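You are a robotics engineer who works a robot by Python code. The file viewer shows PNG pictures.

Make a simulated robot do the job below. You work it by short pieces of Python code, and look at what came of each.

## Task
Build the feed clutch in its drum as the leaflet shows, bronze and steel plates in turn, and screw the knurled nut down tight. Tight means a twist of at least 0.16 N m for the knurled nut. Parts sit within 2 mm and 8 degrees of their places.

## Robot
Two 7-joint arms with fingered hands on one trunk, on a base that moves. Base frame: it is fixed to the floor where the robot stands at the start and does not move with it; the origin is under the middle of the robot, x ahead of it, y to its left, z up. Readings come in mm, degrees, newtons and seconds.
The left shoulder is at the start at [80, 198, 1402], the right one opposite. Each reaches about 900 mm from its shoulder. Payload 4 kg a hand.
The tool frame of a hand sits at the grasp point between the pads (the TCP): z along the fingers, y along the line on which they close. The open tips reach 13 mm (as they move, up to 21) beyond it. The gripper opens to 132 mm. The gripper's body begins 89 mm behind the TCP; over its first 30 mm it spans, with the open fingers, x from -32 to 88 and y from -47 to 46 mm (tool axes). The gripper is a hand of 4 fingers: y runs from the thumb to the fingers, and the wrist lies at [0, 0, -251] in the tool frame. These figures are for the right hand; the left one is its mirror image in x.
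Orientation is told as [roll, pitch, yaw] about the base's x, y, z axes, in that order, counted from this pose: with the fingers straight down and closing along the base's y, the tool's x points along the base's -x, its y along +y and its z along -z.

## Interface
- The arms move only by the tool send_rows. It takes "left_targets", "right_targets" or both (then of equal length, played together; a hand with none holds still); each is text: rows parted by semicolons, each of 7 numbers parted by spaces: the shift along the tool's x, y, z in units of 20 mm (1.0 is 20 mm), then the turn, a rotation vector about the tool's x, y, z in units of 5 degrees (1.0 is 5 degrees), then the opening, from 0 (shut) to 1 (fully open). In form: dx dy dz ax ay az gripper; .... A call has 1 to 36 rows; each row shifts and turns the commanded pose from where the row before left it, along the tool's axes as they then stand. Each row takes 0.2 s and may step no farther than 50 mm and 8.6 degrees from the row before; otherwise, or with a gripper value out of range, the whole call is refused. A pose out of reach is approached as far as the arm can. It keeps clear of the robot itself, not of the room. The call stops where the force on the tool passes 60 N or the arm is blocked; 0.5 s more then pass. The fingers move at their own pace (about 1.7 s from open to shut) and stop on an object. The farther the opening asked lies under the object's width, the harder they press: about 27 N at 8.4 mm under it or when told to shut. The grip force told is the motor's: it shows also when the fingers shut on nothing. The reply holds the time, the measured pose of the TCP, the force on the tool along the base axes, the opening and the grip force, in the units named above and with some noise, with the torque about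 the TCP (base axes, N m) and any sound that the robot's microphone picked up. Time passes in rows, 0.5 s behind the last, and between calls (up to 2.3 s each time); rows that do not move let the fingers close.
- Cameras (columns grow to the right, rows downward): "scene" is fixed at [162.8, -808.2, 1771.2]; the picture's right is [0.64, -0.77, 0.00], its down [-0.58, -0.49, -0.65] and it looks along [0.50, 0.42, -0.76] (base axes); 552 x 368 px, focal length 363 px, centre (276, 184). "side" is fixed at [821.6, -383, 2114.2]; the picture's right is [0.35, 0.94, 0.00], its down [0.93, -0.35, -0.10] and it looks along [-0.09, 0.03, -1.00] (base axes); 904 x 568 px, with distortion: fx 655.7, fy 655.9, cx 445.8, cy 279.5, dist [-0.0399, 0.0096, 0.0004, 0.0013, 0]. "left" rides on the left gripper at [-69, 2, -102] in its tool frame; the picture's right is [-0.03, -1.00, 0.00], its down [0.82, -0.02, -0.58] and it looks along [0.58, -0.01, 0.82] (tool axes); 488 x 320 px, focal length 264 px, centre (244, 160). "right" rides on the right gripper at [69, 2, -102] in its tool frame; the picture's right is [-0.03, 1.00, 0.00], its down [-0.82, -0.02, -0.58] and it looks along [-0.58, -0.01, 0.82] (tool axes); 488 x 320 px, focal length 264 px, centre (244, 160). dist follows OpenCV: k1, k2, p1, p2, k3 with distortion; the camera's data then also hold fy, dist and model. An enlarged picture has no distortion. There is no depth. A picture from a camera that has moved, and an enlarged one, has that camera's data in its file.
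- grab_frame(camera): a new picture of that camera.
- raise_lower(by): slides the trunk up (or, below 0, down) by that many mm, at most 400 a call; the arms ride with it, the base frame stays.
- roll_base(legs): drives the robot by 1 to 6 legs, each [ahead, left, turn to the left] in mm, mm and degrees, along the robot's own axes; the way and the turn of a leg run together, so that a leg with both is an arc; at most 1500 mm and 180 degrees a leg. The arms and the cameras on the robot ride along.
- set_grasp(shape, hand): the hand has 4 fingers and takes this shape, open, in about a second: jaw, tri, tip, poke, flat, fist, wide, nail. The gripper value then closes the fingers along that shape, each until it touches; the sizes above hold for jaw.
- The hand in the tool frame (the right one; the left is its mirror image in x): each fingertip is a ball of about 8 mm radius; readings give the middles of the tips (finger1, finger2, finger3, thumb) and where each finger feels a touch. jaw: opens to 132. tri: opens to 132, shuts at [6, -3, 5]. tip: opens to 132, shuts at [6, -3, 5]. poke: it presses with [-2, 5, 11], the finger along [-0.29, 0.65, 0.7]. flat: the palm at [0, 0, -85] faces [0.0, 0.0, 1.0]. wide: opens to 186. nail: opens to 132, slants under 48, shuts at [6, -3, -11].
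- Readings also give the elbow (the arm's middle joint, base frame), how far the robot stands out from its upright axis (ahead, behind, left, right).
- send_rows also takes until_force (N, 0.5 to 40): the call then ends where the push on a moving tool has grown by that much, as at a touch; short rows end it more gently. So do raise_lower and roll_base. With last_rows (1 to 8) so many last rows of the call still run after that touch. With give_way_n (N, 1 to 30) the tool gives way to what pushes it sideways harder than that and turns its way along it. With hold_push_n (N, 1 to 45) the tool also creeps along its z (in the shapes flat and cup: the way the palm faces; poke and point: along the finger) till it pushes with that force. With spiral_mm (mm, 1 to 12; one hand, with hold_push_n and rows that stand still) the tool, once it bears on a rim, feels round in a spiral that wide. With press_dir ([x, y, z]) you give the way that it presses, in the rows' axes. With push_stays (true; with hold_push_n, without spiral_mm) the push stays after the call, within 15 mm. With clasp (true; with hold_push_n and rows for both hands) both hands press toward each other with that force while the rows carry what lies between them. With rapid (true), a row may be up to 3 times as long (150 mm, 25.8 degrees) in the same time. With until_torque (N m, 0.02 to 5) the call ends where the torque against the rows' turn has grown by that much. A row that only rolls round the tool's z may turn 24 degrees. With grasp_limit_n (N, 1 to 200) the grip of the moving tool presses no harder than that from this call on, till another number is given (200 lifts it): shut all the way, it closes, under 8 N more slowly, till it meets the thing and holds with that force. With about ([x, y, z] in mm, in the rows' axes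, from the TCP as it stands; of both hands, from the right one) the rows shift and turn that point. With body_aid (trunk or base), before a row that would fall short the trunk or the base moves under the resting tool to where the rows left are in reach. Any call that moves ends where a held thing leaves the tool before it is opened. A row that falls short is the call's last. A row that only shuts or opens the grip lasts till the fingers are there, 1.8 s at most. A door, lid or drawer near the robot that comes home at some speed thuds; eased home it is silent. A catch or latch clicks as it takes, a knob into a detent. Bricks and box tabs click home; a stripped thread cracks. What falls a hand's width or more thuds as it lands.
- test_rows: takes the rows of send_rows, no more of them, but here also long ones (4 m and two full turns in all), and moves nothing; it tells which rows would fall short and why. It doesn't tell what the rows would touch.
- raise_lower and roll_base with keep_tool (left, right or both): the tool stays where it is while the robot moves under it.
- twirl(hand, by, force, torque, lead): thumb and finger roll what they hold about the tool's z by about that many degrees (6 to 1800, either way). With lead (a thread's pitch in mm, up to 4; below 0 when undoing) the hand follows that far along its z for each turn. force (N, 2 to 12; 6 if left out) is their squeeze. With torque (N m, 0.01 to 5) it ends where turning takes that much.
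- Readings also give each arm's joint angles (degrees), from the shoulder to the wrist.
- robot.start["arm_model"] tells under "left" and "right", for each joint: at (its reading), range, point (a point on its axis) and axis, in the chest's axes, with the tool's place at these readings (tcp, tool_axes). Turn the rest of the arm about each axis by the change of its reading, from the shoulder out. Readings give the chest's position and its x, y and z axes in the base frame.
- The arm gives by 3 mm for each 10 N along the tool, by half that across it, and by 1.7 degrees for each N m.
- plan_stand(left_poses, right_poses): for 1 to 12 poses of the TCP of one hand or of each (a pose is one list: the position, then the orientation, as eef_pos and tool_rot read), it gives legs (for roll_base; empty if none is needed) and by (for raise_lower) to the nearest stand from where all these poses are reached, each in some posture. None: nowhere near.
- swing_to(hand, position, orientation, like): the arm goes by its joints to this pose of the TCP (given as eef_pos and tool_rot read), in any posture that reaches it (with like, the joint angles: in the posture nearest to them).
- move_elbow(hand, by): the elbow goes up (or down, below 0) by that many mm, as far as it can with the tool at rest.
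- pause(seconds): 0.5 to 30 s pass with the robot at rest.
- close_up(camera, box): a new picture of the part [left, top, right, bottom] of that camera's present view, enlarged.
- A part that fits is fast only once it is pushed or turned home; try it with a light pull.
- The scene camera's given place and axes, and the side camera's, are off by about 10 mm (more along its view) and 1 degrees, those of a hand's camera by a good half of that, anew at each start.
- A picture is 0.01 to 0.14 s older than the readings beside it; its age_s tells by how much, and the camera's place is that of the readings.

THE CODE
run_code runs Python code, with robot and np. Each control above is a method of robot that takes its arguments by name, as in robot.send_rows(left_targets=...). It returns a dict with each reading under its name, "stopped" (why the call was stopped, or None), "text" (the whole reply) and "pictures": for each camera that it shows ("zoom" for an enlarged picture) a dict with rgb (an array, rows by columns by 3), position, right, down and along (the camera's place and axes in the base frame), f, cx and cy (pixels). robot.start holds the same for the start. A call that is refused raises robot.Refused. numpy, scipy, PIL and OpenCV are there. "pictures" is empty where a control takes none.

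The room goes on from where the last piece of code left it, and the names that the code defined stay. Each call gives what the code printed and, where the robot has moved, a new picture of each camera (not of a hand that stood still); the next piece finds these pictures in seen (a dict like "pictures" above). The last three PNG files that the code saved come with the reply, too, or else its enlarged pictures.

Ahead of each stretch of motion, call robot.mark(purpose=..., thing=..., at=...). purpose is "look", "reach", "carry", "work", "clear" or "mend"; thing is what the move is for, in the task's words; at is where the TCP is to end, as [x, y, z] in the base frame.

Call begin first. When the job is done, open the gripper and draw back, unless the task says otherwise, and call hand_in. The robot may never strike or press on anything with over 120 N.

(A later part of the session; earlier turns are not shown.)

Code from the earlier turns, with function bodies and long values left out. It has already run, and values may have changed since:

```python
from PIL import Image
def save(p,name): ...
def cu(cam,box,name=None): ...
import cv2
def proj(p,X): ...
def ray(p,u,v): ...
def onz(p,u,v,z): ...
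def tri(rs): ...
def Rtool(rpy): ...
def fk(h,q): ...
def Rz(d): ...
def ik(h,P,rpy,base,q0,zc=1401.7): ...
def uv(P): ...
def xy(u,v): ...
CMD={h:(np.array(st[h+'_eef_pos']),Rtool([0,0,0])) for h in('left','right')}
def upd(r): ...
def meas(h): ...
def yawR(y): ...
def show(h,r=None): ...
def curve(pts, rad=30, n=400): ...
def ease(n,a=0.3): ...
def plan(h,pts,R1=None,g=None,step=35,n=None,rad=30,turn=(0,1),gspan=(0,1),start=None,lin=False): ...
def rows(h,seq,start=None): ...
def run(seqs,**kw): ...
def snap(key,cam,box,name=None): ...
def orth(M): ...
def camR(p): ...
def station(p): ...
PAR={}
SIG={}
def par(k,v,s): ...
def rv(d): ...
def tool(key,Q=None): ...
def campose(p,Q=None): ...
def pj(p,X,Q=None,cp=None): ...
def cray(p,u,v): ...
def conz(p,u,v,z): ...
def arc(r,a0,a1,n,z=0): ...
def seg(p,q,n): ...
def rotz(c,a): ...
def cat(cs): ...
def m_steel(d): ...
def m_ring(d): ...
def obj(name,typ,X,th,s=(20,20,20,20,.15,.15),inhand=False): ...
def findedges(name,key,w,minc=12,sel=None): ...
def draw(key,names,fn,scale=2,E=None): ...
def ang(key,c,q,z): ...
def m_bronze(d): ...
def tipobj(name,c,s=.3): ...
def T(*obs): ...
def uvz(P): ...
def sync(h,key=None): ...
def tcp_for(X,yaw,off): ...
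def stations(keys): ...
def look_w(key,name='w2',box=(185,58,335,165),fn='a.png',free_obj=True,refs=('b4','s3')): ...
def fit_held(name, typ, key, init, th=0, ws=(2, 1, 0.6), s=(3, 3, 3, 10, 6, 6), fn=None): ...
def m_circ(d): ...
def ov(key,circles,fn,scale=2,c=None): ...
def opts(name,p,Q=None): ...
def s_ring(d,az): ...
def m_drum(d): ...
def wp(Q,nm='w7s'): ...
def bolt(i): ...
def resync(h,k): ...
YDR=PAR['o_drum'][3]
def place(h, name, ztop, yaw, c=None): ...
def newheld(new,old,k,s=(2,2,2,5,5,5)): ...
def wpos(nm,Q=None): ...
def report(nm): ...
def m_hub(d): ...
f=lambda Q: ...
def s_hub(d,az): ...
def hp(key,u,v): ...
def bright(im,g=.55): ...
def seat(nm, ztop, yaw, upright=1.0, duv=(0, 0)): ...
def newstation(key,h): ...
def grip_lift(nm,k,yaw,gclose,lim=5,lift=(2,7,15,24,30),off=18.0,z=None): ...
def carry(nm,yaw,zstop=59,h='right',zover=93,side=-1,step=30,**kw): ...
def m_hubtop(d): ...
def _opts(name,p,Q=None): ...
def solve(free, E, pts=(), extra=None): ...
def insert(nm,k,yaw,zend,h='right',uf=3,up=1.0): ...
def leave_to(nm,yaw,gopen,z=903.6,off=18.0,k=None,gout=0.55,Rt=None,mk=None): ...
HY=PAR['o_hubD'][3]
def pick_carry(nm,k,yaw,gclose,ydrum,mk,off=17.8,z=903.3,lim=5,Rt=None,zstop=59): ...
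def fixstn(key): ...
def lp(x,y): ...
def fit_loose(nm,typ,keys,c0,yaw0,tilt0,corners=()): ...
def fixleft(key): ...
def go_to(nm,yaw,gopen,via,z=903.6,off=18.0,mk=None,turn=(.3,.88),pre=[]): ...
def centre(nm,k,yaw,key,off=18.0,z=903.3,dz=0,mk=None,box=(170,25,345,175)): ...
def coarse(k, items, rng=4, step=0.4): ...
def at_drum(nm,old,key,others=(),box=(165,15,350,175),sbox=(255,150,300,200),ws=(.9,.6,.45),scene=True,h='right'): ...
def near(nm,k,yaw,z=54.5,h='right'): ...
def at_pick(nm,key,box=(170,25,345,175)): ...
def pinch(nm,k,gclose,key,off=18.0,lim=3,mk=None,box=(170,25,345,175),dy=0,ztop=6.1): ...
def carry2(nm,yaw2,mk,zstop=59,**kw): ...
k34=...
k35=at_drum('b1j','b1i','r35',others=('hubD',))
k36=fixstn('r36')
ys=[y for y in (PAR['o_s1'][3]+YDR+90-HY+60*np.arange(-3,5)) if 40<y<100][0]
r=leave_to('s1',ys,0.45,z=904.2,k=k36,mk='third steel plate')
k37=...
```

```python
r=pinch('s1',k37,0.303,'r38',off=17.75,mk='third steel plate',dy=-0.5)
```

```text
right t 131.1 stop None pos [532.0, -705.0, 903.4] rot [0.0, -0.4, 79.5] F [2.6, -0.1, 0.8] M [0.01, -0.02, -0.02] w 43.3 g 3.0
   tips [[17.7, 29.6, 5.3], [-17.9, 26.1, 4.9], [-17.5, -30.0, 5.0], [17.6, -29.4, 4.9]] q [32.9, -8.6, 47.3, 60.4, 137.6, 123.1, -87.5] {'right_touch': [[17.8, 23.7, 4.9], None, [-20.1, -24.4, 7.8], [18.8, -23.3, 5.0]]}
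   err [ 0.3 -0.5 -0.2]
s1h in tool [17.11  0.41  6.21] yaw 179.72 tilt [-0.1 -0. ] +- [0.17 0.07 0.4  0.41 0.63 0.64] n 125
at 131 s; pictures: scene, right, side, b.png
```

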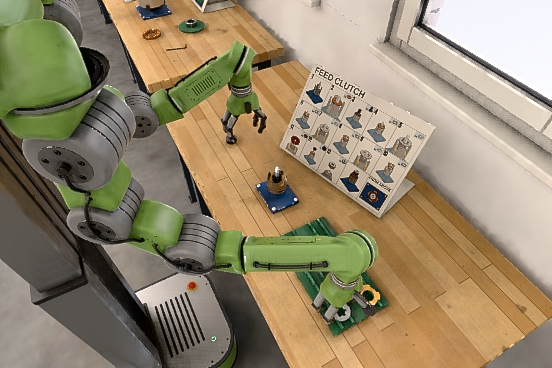

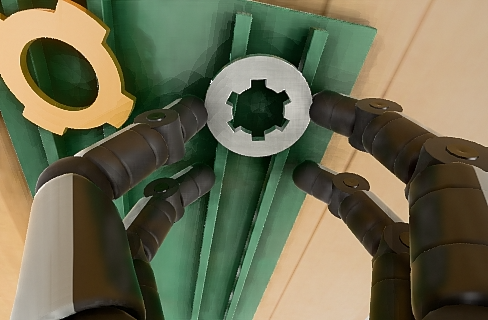

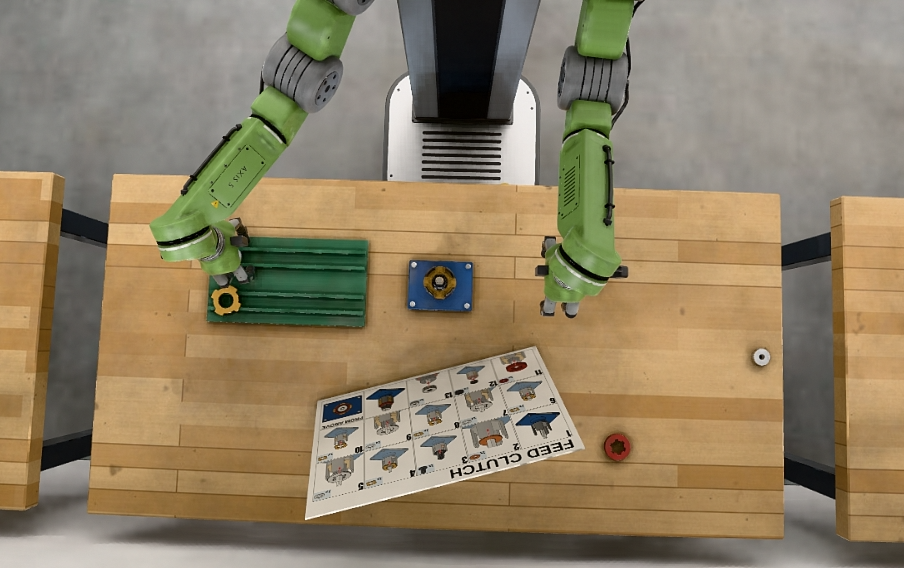

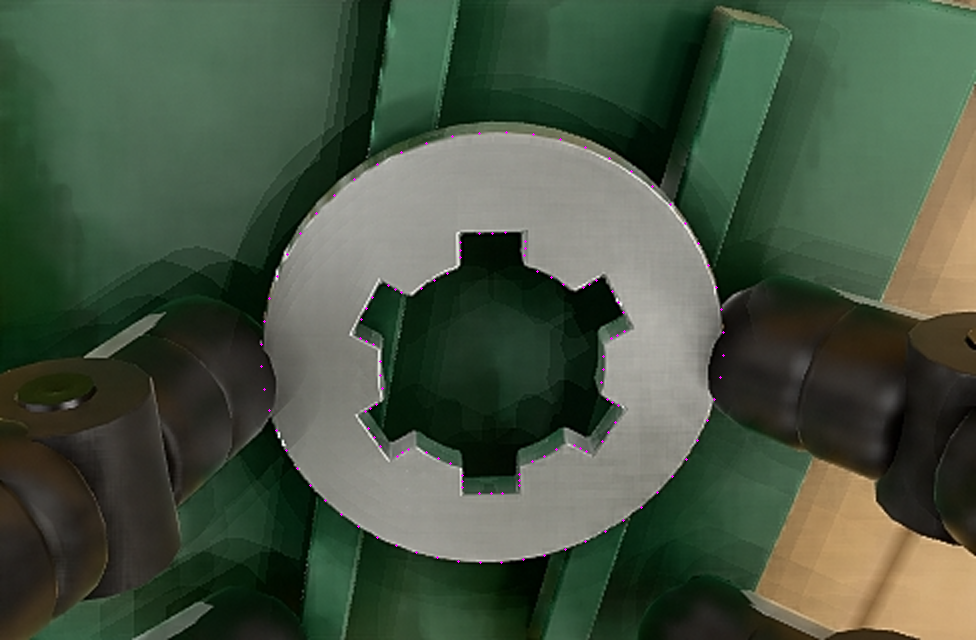

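```python
PAR['o_s1h'][0]+=0.4
r=carry2('s1',HY+180,'third steel plate',zstop=58,grasp_limit_n=2.2)
if r: k39=at_drum('s1i','s1h','r39',others=('hubD',))
```

```text
21 every row is in reach
right t 135.6 stop None pos [729.0, -353.1, 986.6] rot [-0.3, 0.1, 67.4] F [0.1, 0.2, -1.2] M [0.01, -0.03, -0.03] w 41.8 g 2.1
   tips [[17.7, 29.6, 5.3], [-17.9, 26.1, 4.9], [-18.1, -27.1, 5.1], [17.6, -29.4, 4.9]] q [-24.1, -4.1, 50.6, 64.3, 123.4, 143.3, -32.2] {'right_touch': [[18.1, 24.1, 4.4], None, None, [18.3, -23.6, 5.2]]}
   err [ 0.5  0.2 -1.4]
coarse 1.2 0.4
s1i in tool [17.5   0.25  5.88] vs drum u,v,z [ 0.18  1.02 57.91] yaw vs drum -90.08 tilt u,v [0.5 0.5]
tool-cmd [ 1.18  0.58 -0.47] +- [0.06 0.09 0.22] [0.13 0.07 0.26 0.36 0.52 0.41]
at 136 s; pictures: scene, right, side, a.png
```

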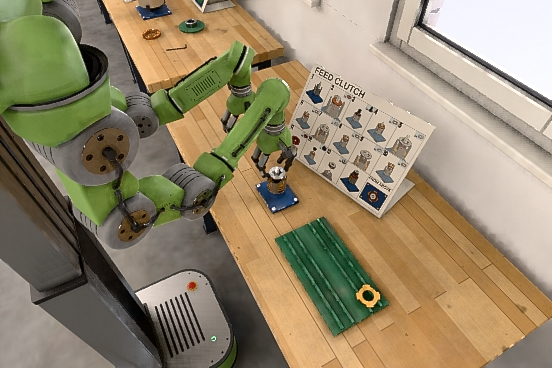

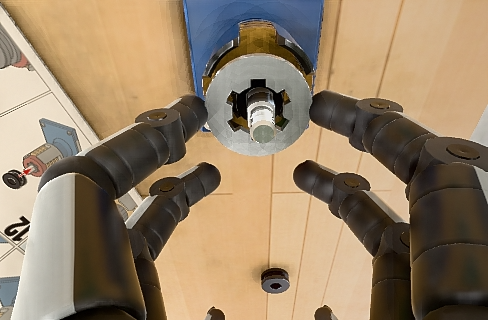

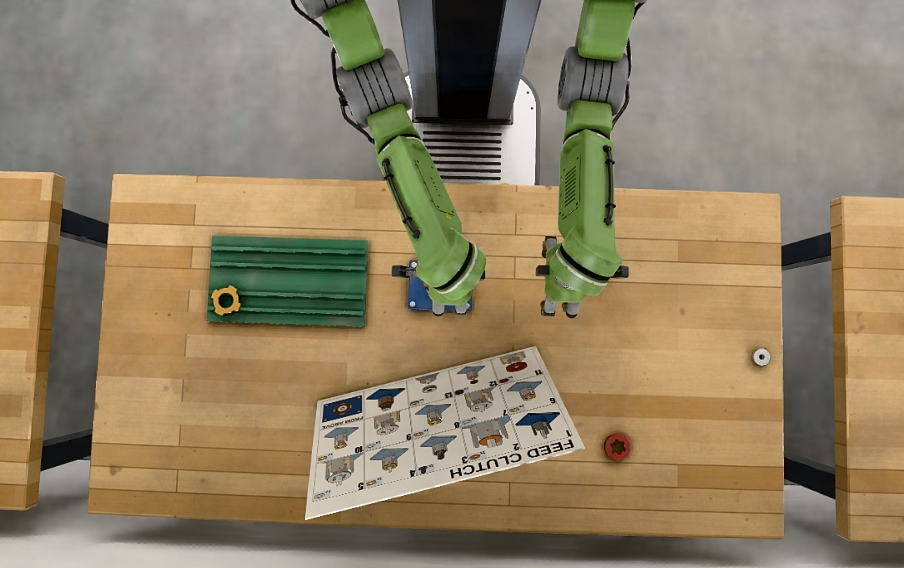

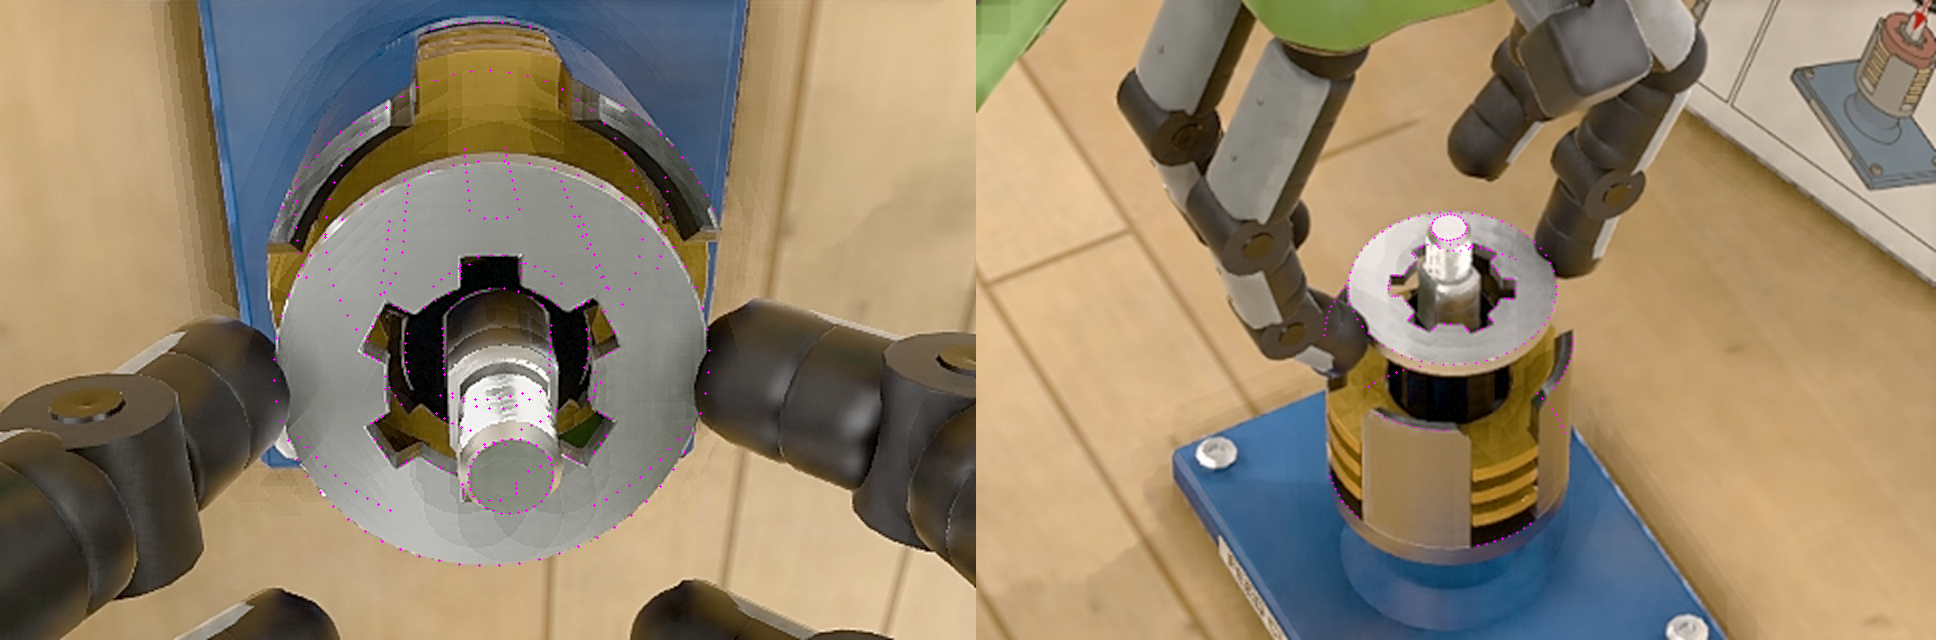

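```python
r=insert('s1i',k39,HY+180,39.5)
snap('r40','right',[150,5,360,190],'a.png');snap('s40','scene',[255,155,300,205],'b.png');
```

```text
right t 137.1 stop None pos [727.3, -352.3, 967.9] rot [-0.4, -0.4, 67.3] F [0.2, -0.2, -0.9] M [0.01, -0.02, 0.02] w 41.8 g 1.6
   tips [[17.7, 29.6, 5.3], [-17.9, 26.1, 4.9], [-18.1, -27.1, 5.1], [17.6, -29.4, 4.9]] q [-24.0, -3.7, 46.6, 66.0, 127.0, 138.9, -28.9] {'right_touch': [[17.5, 23.3, 5.7], None, None, [18.3, -23.0, 5.4]]}
   err [-1.3  0.2 -1.4]
at 137 s; pictures: scene, right, side, a.png, b.png
```

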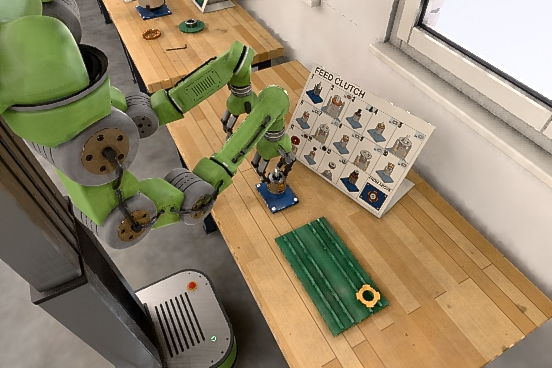

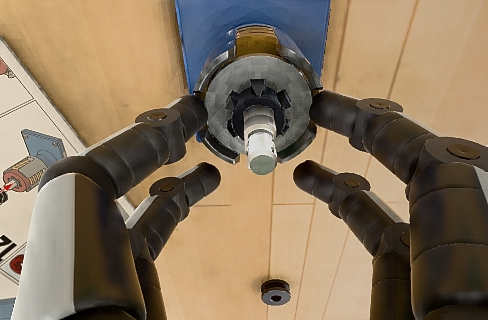

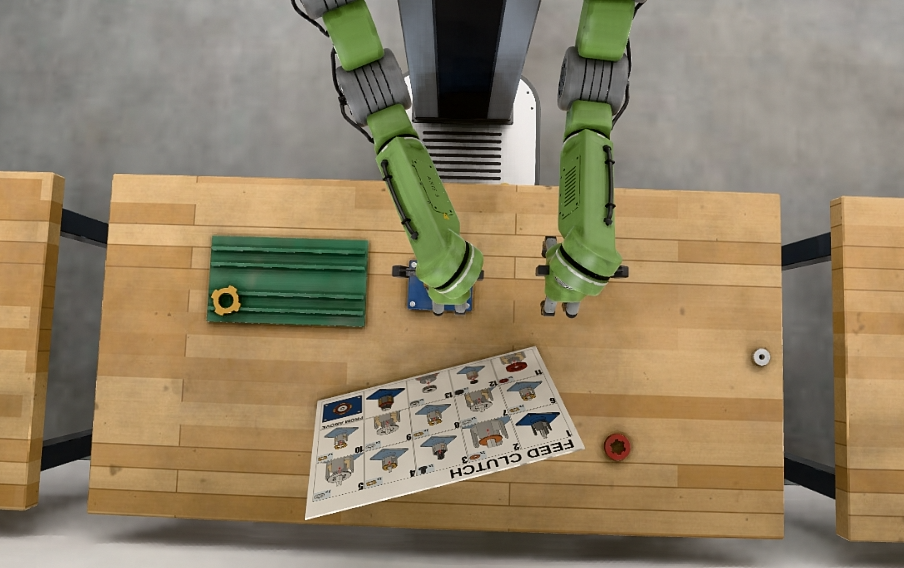

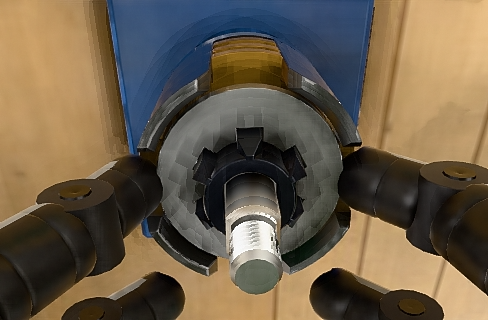

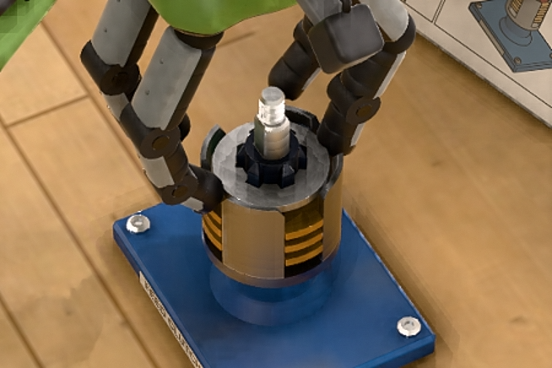

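```python
k40=fixstn('r40')
yb=PAR['o_b3'][3]+90
r=leave_to('b3',yb,0.55,z=904.2,off=-18.9,k=k40,mk='fourth bronze plate')
BX=(175,110,335,235)
if r:
    k41=at_pick('b3','r41',box=BX);snap('l41','left',[205,240,280,320],'c.png')
```

```text
tool-cmd [-0.11  0.05 -0.62] [0.06 0.1  0.2 ]
22 every row is in reach
right t 143.5 stop None pos [591.5, -767.3, 903.7] rot [-0.2, -0.3, 40.3] F [-0.2, 0.2, -0.2] M [0.0, 0.03, 0.01] w 72.6 g 0.0
   tips [[18.0, 43.8, 6.1], [-17.9, 43.8, 5.5], [-17.8, -44.2, 5.5], [18.2, -44.4, 6.2]] q [31.3, 16.0, 29.3, 49.4, 141.8, 115.7, -42.7] {}
   err [ 1.  -0.9 -0.5]
coarse 0.8 -0.8
b3 in tool [-18.5    1.05   6.47] yaw rel -90.19 tool-cmd [ 0.99 -0.59 -0.43] [0.15 0.15 0.26]
at 144 s; pictures: scene, right, side, a.png, c.png
```

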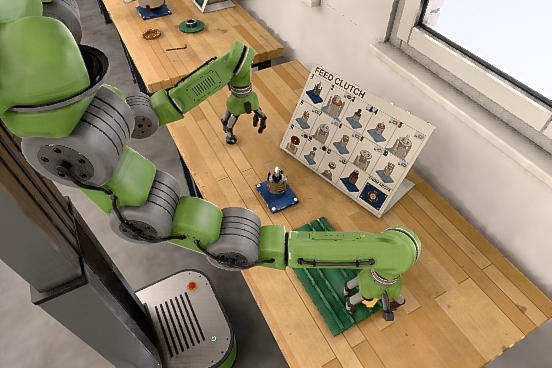

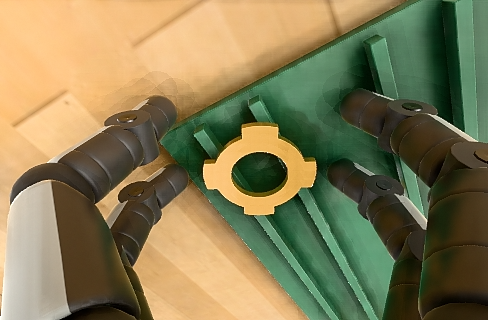

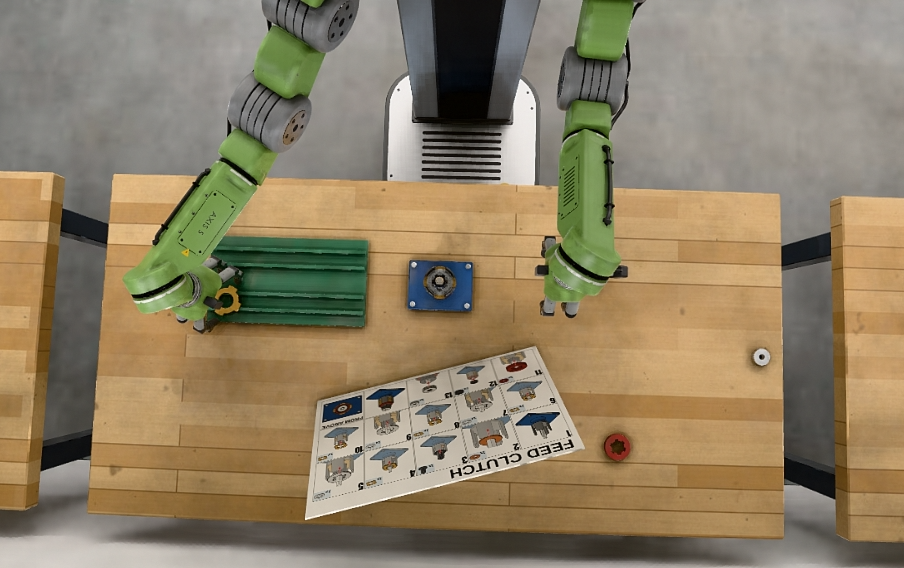

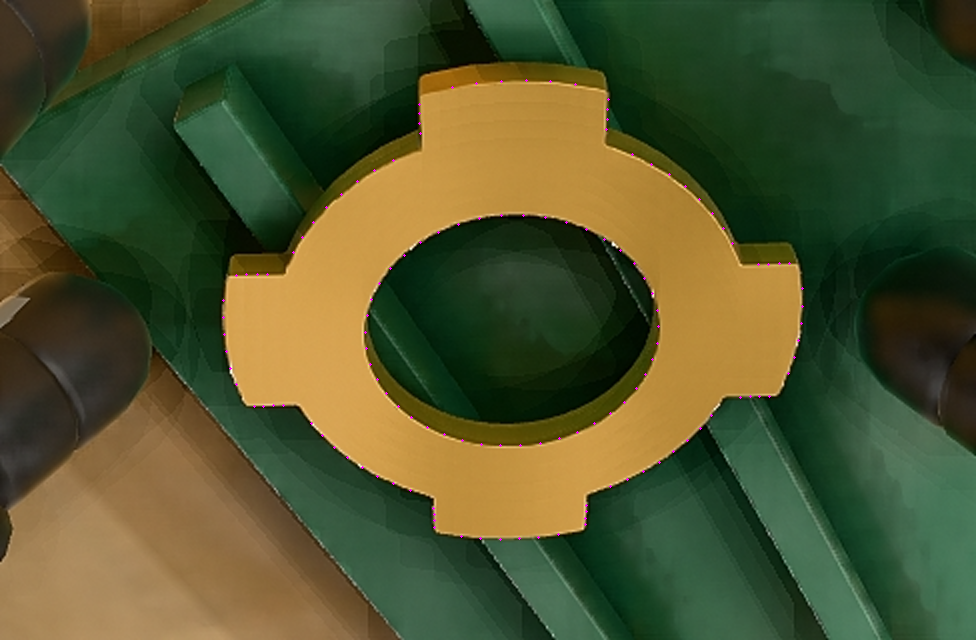

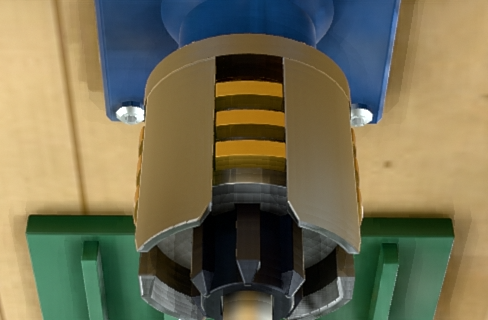

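```python
r=pinch('b3',k41,0.385,'r42',off=-18.2,mk='fourth bronze plate',box=BX,lim=2.5)
```

```text
right t 145.0 stop None pos [591.5, -765.7, 903.6] rot [-0.2, -0.3, 40.3] F [-0.3, -0.3, -0.6] M [0.02, -0.01, -0.02] w 53.1 g 2.2
   tips [[18.2, 33.3, 4.6], [-18.0, 34.9, 4.8], [-18.3, -35.8, 4.8], [18.1, -34.6, 5.6]] q [31.2, 15.8, 29.3, 49.5, 141.8, 115.7, -42.7] {'right_touch': [None, [-16.4, 29.0, 5.0], [-17.6, -28.2, 5.1], None]}
   err [0.1 0.8 0.1]
b3h in tool [-17.6    0.14   6.25] yaw -90.25 tilt [0.4 0.1] +- [0.3  0.07 0.41 0.24 0.36 0.44] n 127
at 145 s; pictures: scene, right, side, b.png
```

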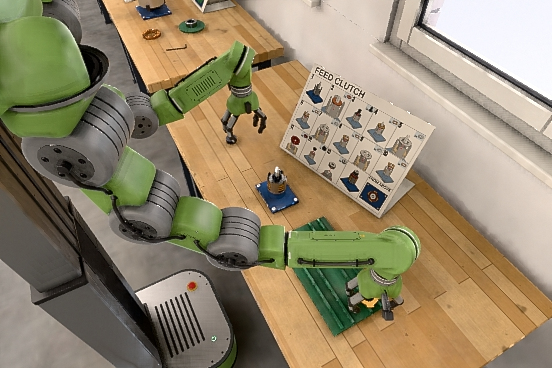

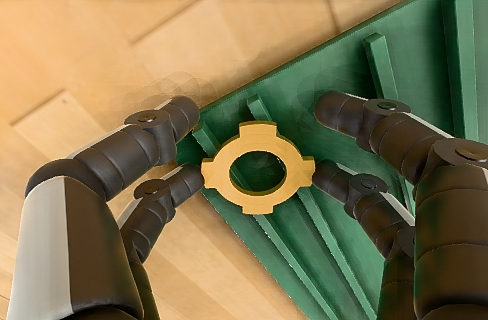

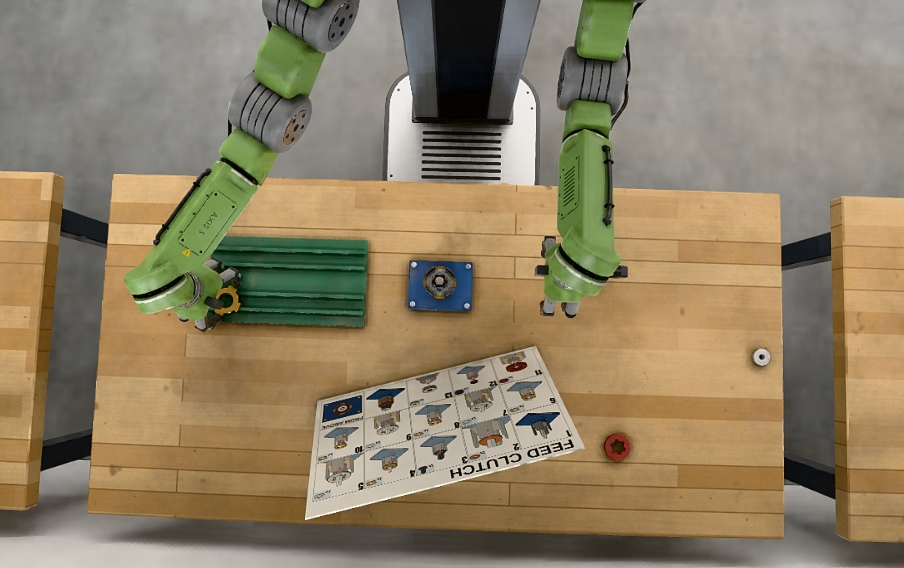

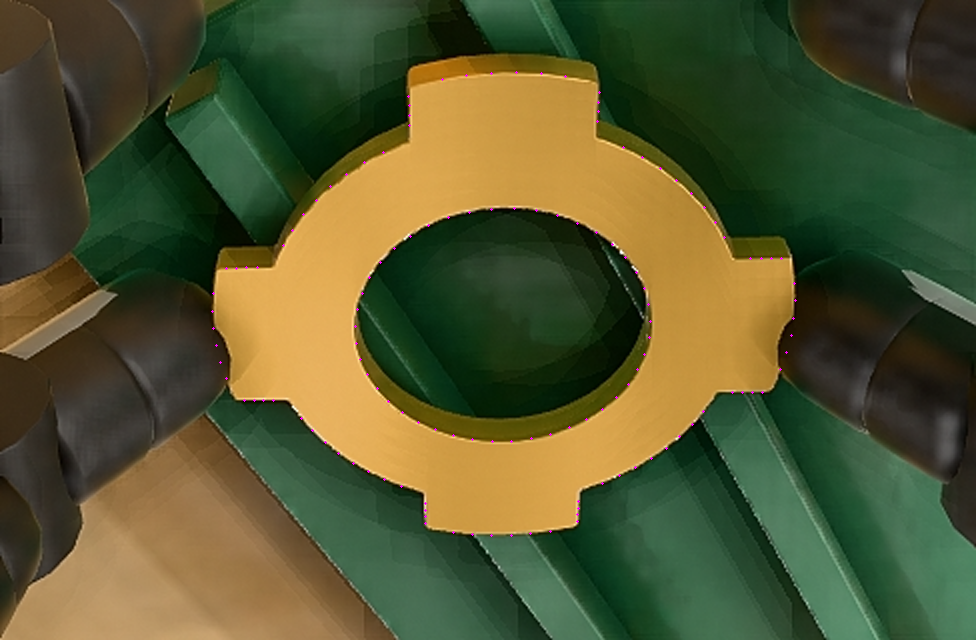

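```python
r=carry2('b3',YDR,'fourth bronze plate',zstop=57,grasp_limit_n=2.2)
BD=(170,70,345,235)
def at_drum2(nm,old,key,box=BD,dbox=(185,60,335,170),h='right',others=('hubD',),sbox=(255,150,300,200),scene=True):
    snap(key,h,box);k=newstation(key,h);snap(key+'s','scene',sbox);snap(key+'d',h,dbox)
    SIG[k][:3]=1.5
    coarse(k,[('drum',key),('drum',key+'d')])
    newheld(nm,old,k,(2,2,2,4,5,5))
    for w in(2,1.2,.7):
        E=[findedges(nm,key,w)];solve(['o_'+nm],E)
    for w in(.9,.6,.45):
        E=[findedges(nm,key,min(w,.5)),findedges('drum',key,w,8),findedges('drum',key+'d',w,8)]+[findedges(o,key,w*.8,6) for o in others]
        if scene: E.append(findedges(nm,key+'s',w*.8))
        C=solve([k,'o_'+nm],E)
    report(nm);print('tool-cmd',tool(k)[0]-CMD[h][0],'+-',C[k][:3],C['o_'+nm])
    Image.fromarray(bright(np.hstack([draw(key,[nm,'drum',*others],None),cv2.resize(draw(key+'s',[nm,'drum'],None),(960,640))]),.7)).save('a.png')
    return k
if r: k43=at_drum2('b3i','b3h','r43')
```

```text
21 every row is in reach
right t 150.4 stop None pos [715.2, -385.3, 986.0] rot [0.0, -0.1, 67.1] F [0.0, 0.0, -0.8] M [0.0, -0.04, 0.03] w 53.2 g 2.6
   tips [[18.2, 33.3, 4.6], [-18.0, 34.9, 4.8], [-18.2, -35.0, 6.2], [17.6, -32.9, 4.9]] q [-19.6, -6.3, 49.8, 68.6, 121.3, 146.3, -38.8] {'right_touch': [None, [-17.1, 29.5, 5.3], [-16.8, -29.1, 5.6], None]}
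   err [ 0.1 -0.4 -1. ]
coarse -0.0 -0.8
b3i in tool [-16.81   0.08   7.35] vs drum u,v,z [-0.97  0.62 55.13] yaw vs drum -0.08 tilt u,v [-10.7   0.8]
tool-cmd [ 0.37 -0.36 -0.78] +- [0.08 0.13 0.21] [0.2  0.07 0.27 0.25 0.48 0.44]
at 150 s; pictures: scene, right, side, a.png
```

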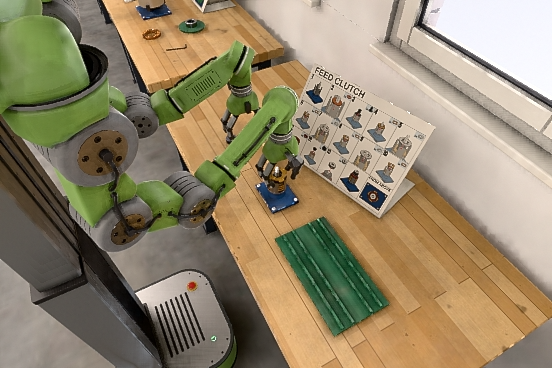

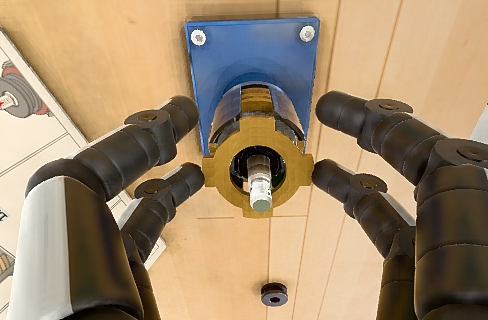

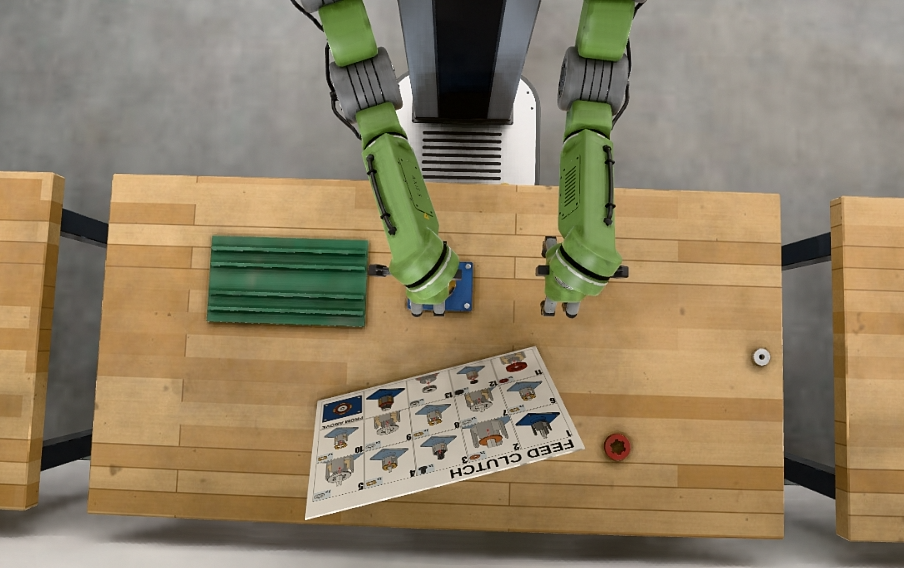

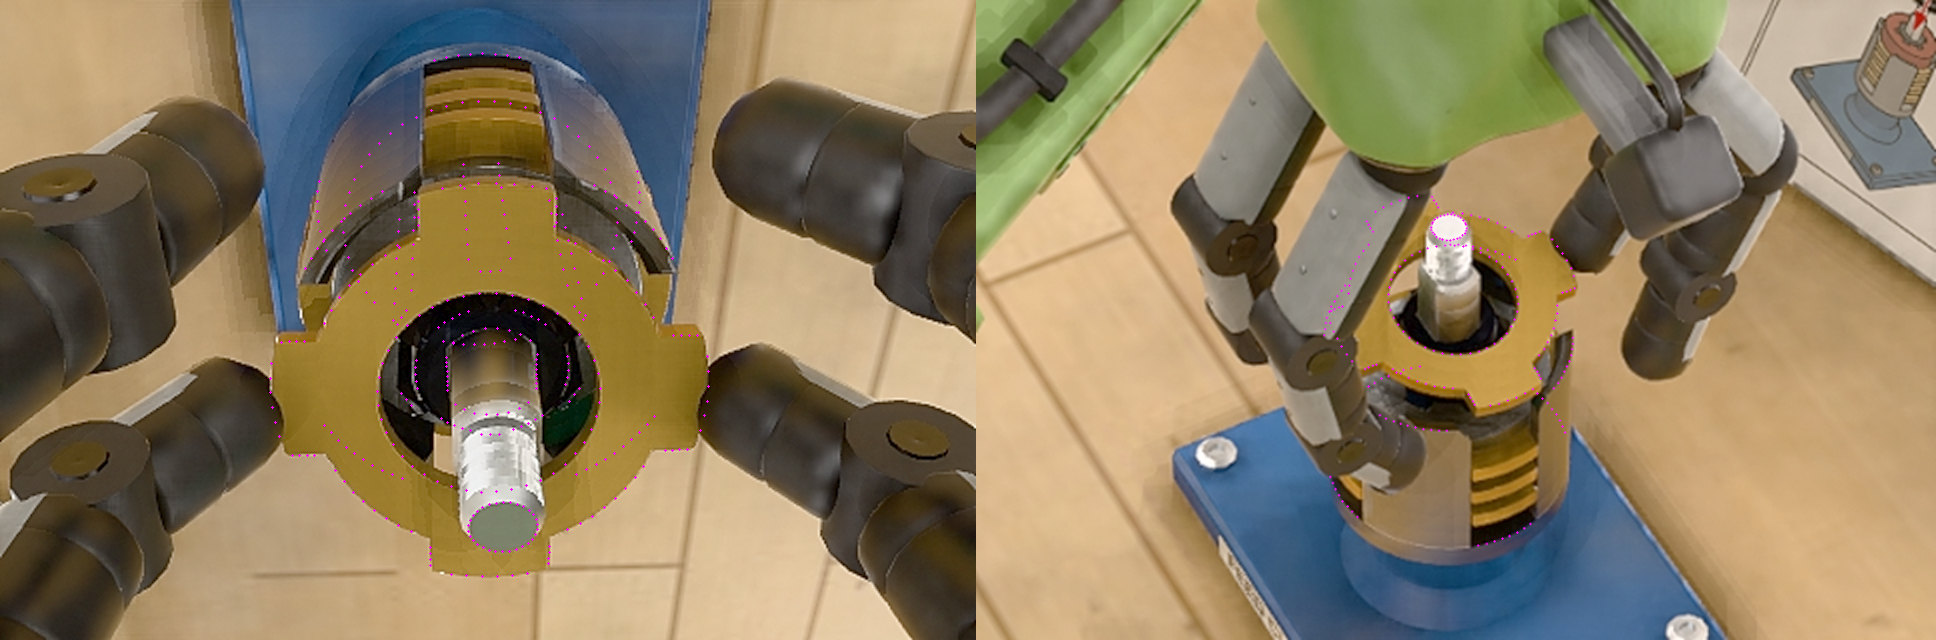

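```python
resync('right',k43)
P,R=seat('b3i',51,YDR,upright=1.15,duv=(0.2,0))
sq=plan('right',[P],R,n=3)
t=robot.test_rows(right_targets=rows('right',sq))['text'];print(t.split('\n')[0])
if 'fall short' not in t:
    r=run({'right':sq})
    k44=at_drum2('b3j','b3i','r44')
```

```text
every row is in reach
right t 151.4 stop None pos [717.4, -381.0, 986.6] rot [-1.2, 12.4, 67.5] F [0.2, 0.3, -0.7] M [-0.02, -0.04, 0.0] w 53.2 g 1.9
   tips [[18.2, 33.3, 4.6], [-18.0, 34.9, 4.8], [-18.2, -35.0, 6.2], [17.6, -32.9, 4.9]] q [-27.0, -4.1, 52.0, 60.7, 107.2, 147.9, -37.6] {'right_touch': [None, [-17.2, 29.1, 5.8], [-17.0, -28.4, 5.4], None]}
   err [1.4 1.  1. ]
coarse 1.2 1.2
b3j in tool [-16.83   0.1    7.38] vs drum u,v,z [ 1.9   0.63 51.32] yaw vs drum 0.68 tilt u,v [ 0.6 -0.1]
tool-cmd [1.31 1.32 0.4 ] +- [0.07 0.1  0.24] [0.2  0.07 0.25 0.26 0.42 0.36]
at 151 s; pictures: scene, right, side, a.png
```

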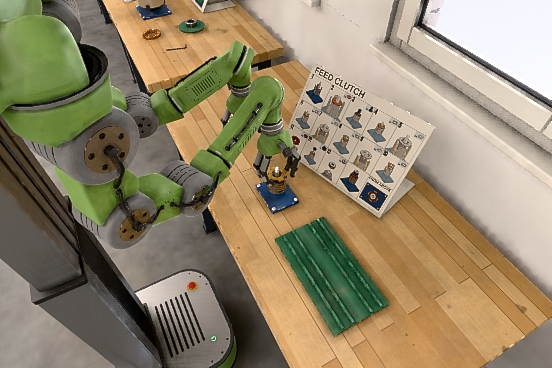

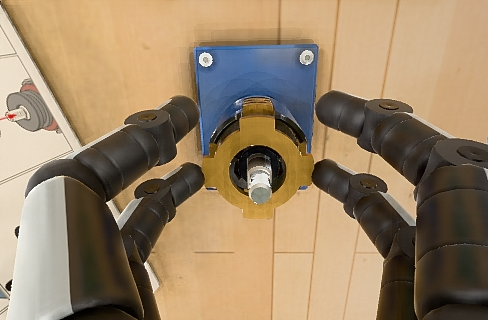

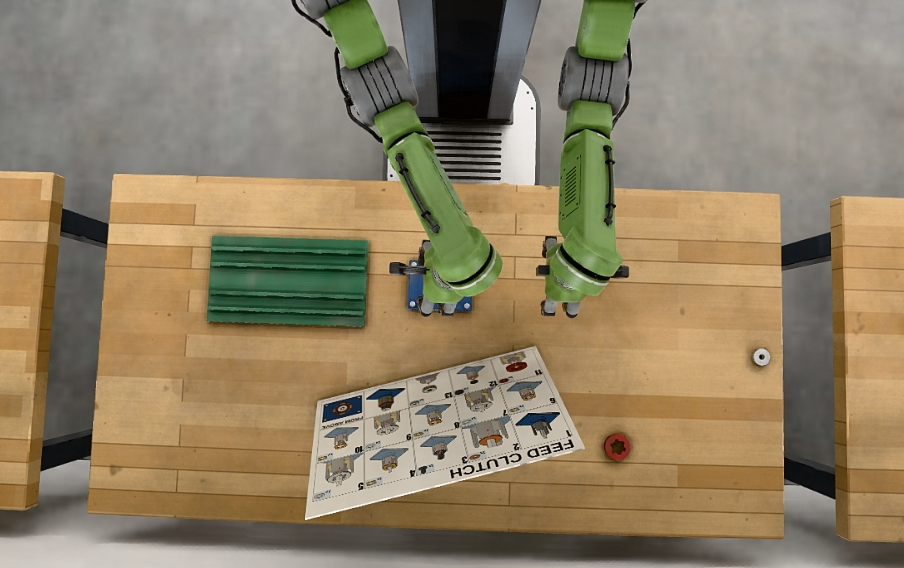

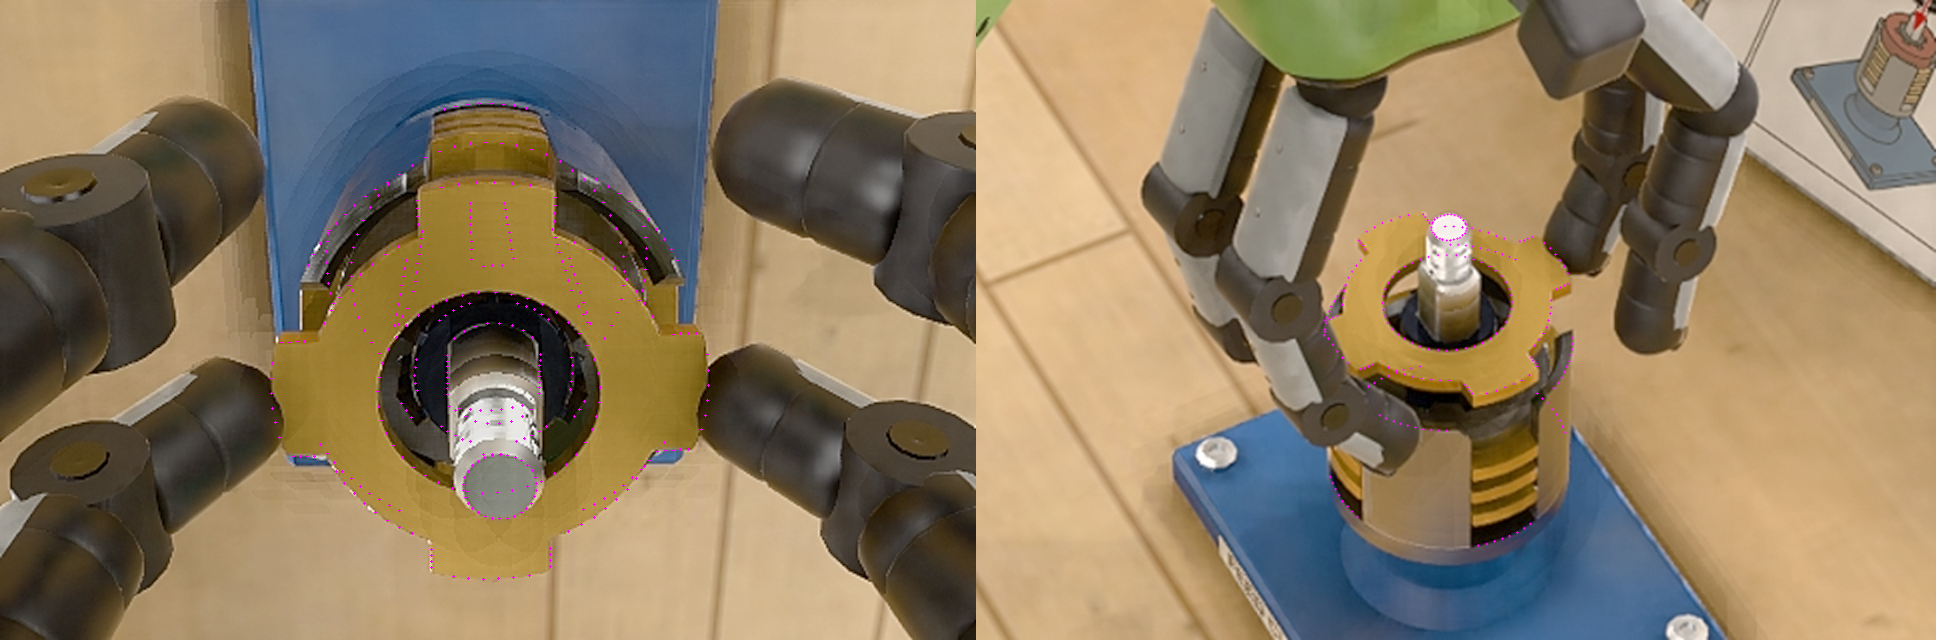

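```python
resync('right',k44)
P,R=seat('b3j',49.3,YDR,duv=(0.5,0.1))
r=run({'right':plan('right',[P],R,n=2)})
k45=at_drum2('b3k','b3j','r45')
```

```text
right t 152.1 stop None pos [714.1, -382.0, 984.8] rot [-1.0, 11.9, 66.5] F [-0.6, -0.1, -0.6] M [0.0, 0.03, 0.05] w 53.2 g 2.2
   tips [[18.2, 33.3, 4.6], [-18.0, 34.9, 4.8], [-18.2, -35.0, 6.2], [17.6, -32.9, 4.9]] q [-26.5, -4.4, 52.0, 61.1, 107.6, 148.3, -37.2] {'right_touch': [None, [-16.9, 28.4, 5.6], [-17.0, -28.5, 5.7], None]}
   err [-2.  -0.2  1. ]
coarse -1.2 -0.0
b3k in tool [-16.29   0.1    6.53] vs drum u,v,z [-0.68 -0.84 51.22] yaw vs drum -0.35 tilt u,v [0.3 0. ]
tool-cmd [-1.23 -0.38  0.98] +- [0.07 0.1  0.22] [0.22 0.07 0.25 0.28 0.43 0.36]
at 152 s; pictures: scene, side, a.png
```

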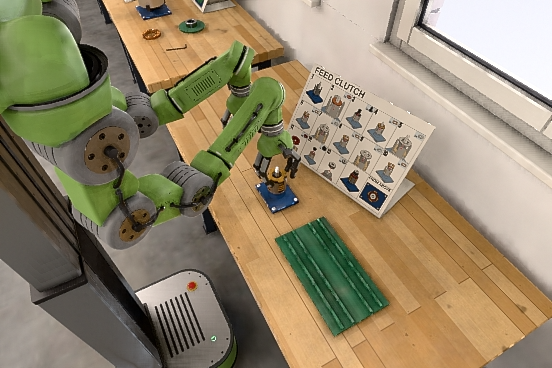

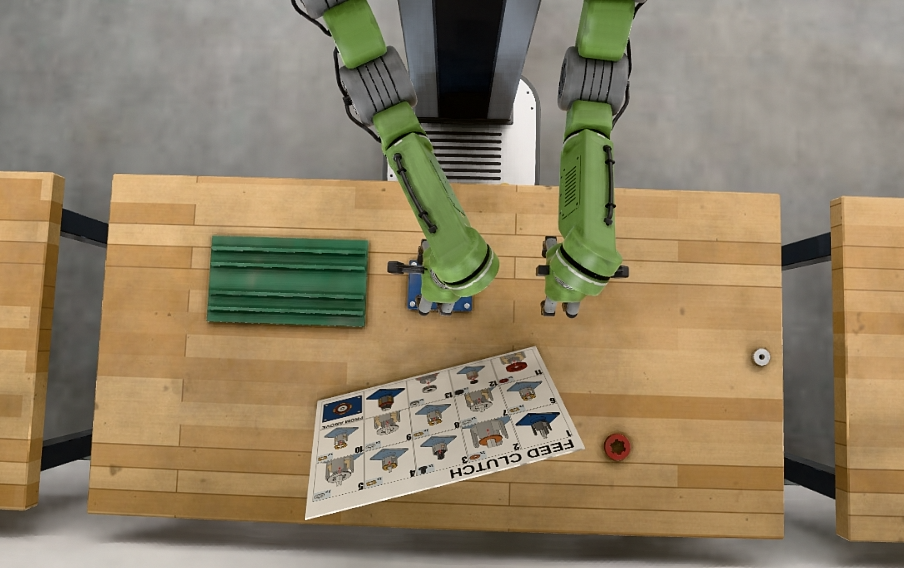

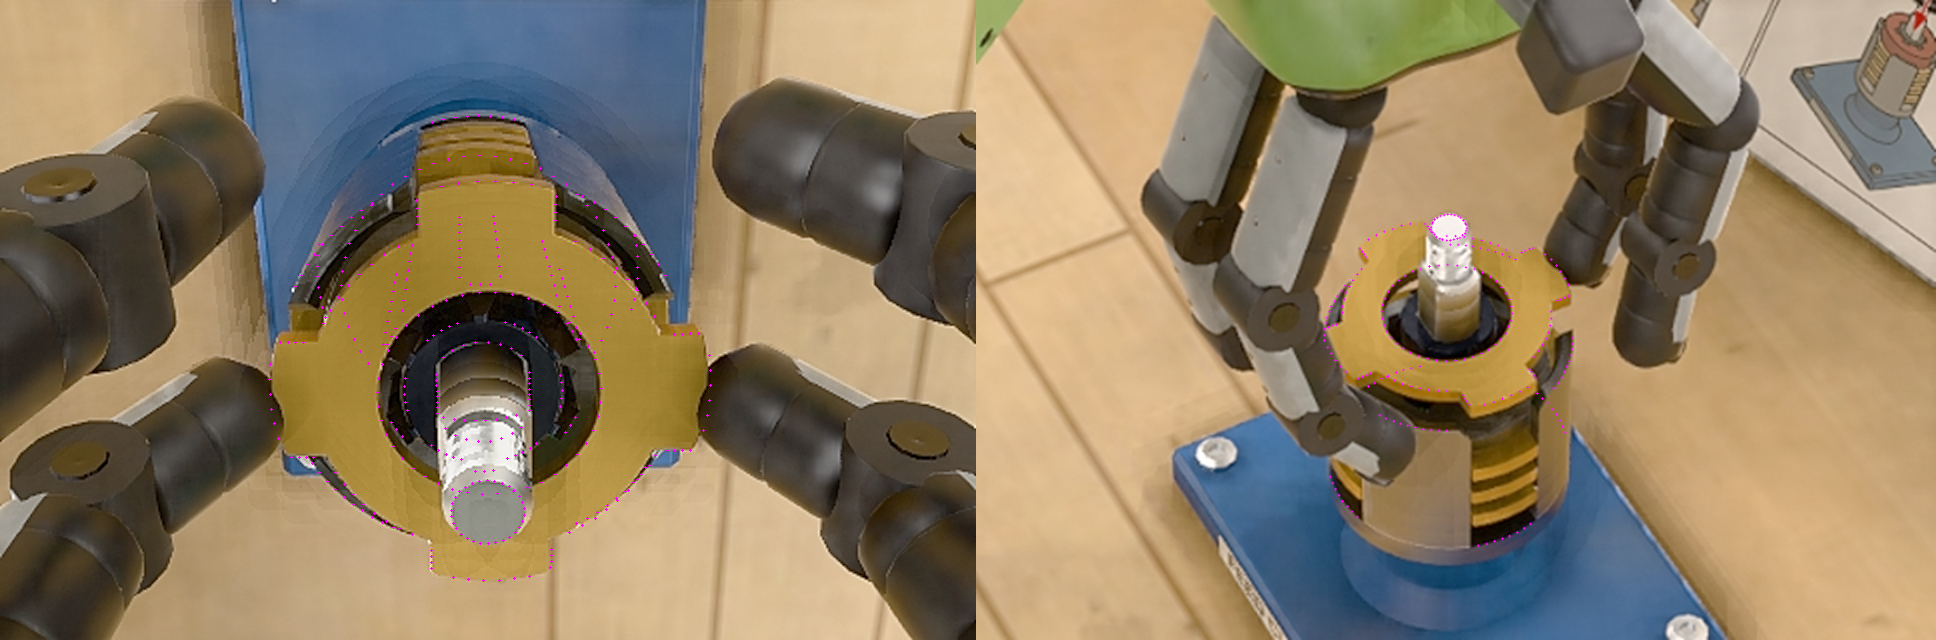

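```python
r=insert('b3k',k45,YDR,37.3)
snap('r46','right',[170,60,350,235],'a.png');snap('s46','scene',[255,155,300,205],'b.png');snap('l46','left',[205,240,280,320],'c.png');
```

```text
right t 153.4 stop None pos [716.0, -382.3, 969.5] rot [-0.9, 11.6, 67.1] F [-0.7, 0.8, -1.3] M [0.02, 0.02, 0.01] w 53.1 g 2.0
   tips [[18.2, 33.3, 4.6], [-17.6, 35.7, 5.3], [-18.0, -34.7, 4.6], [17.6, -32.9, 4.9]] q [-26.4, -3.3, 48.1, 62.6, 110.8, 144.9, -34.8] {'right_touch': [None, [-16.8, 28.9, 5.0], [-17.1, -28.2, 4.4], None]}
   err [ 0.1 -0.3 -1.3]
at 154 s; pictures: scene, right, side, a.png, b.png, c.png
```

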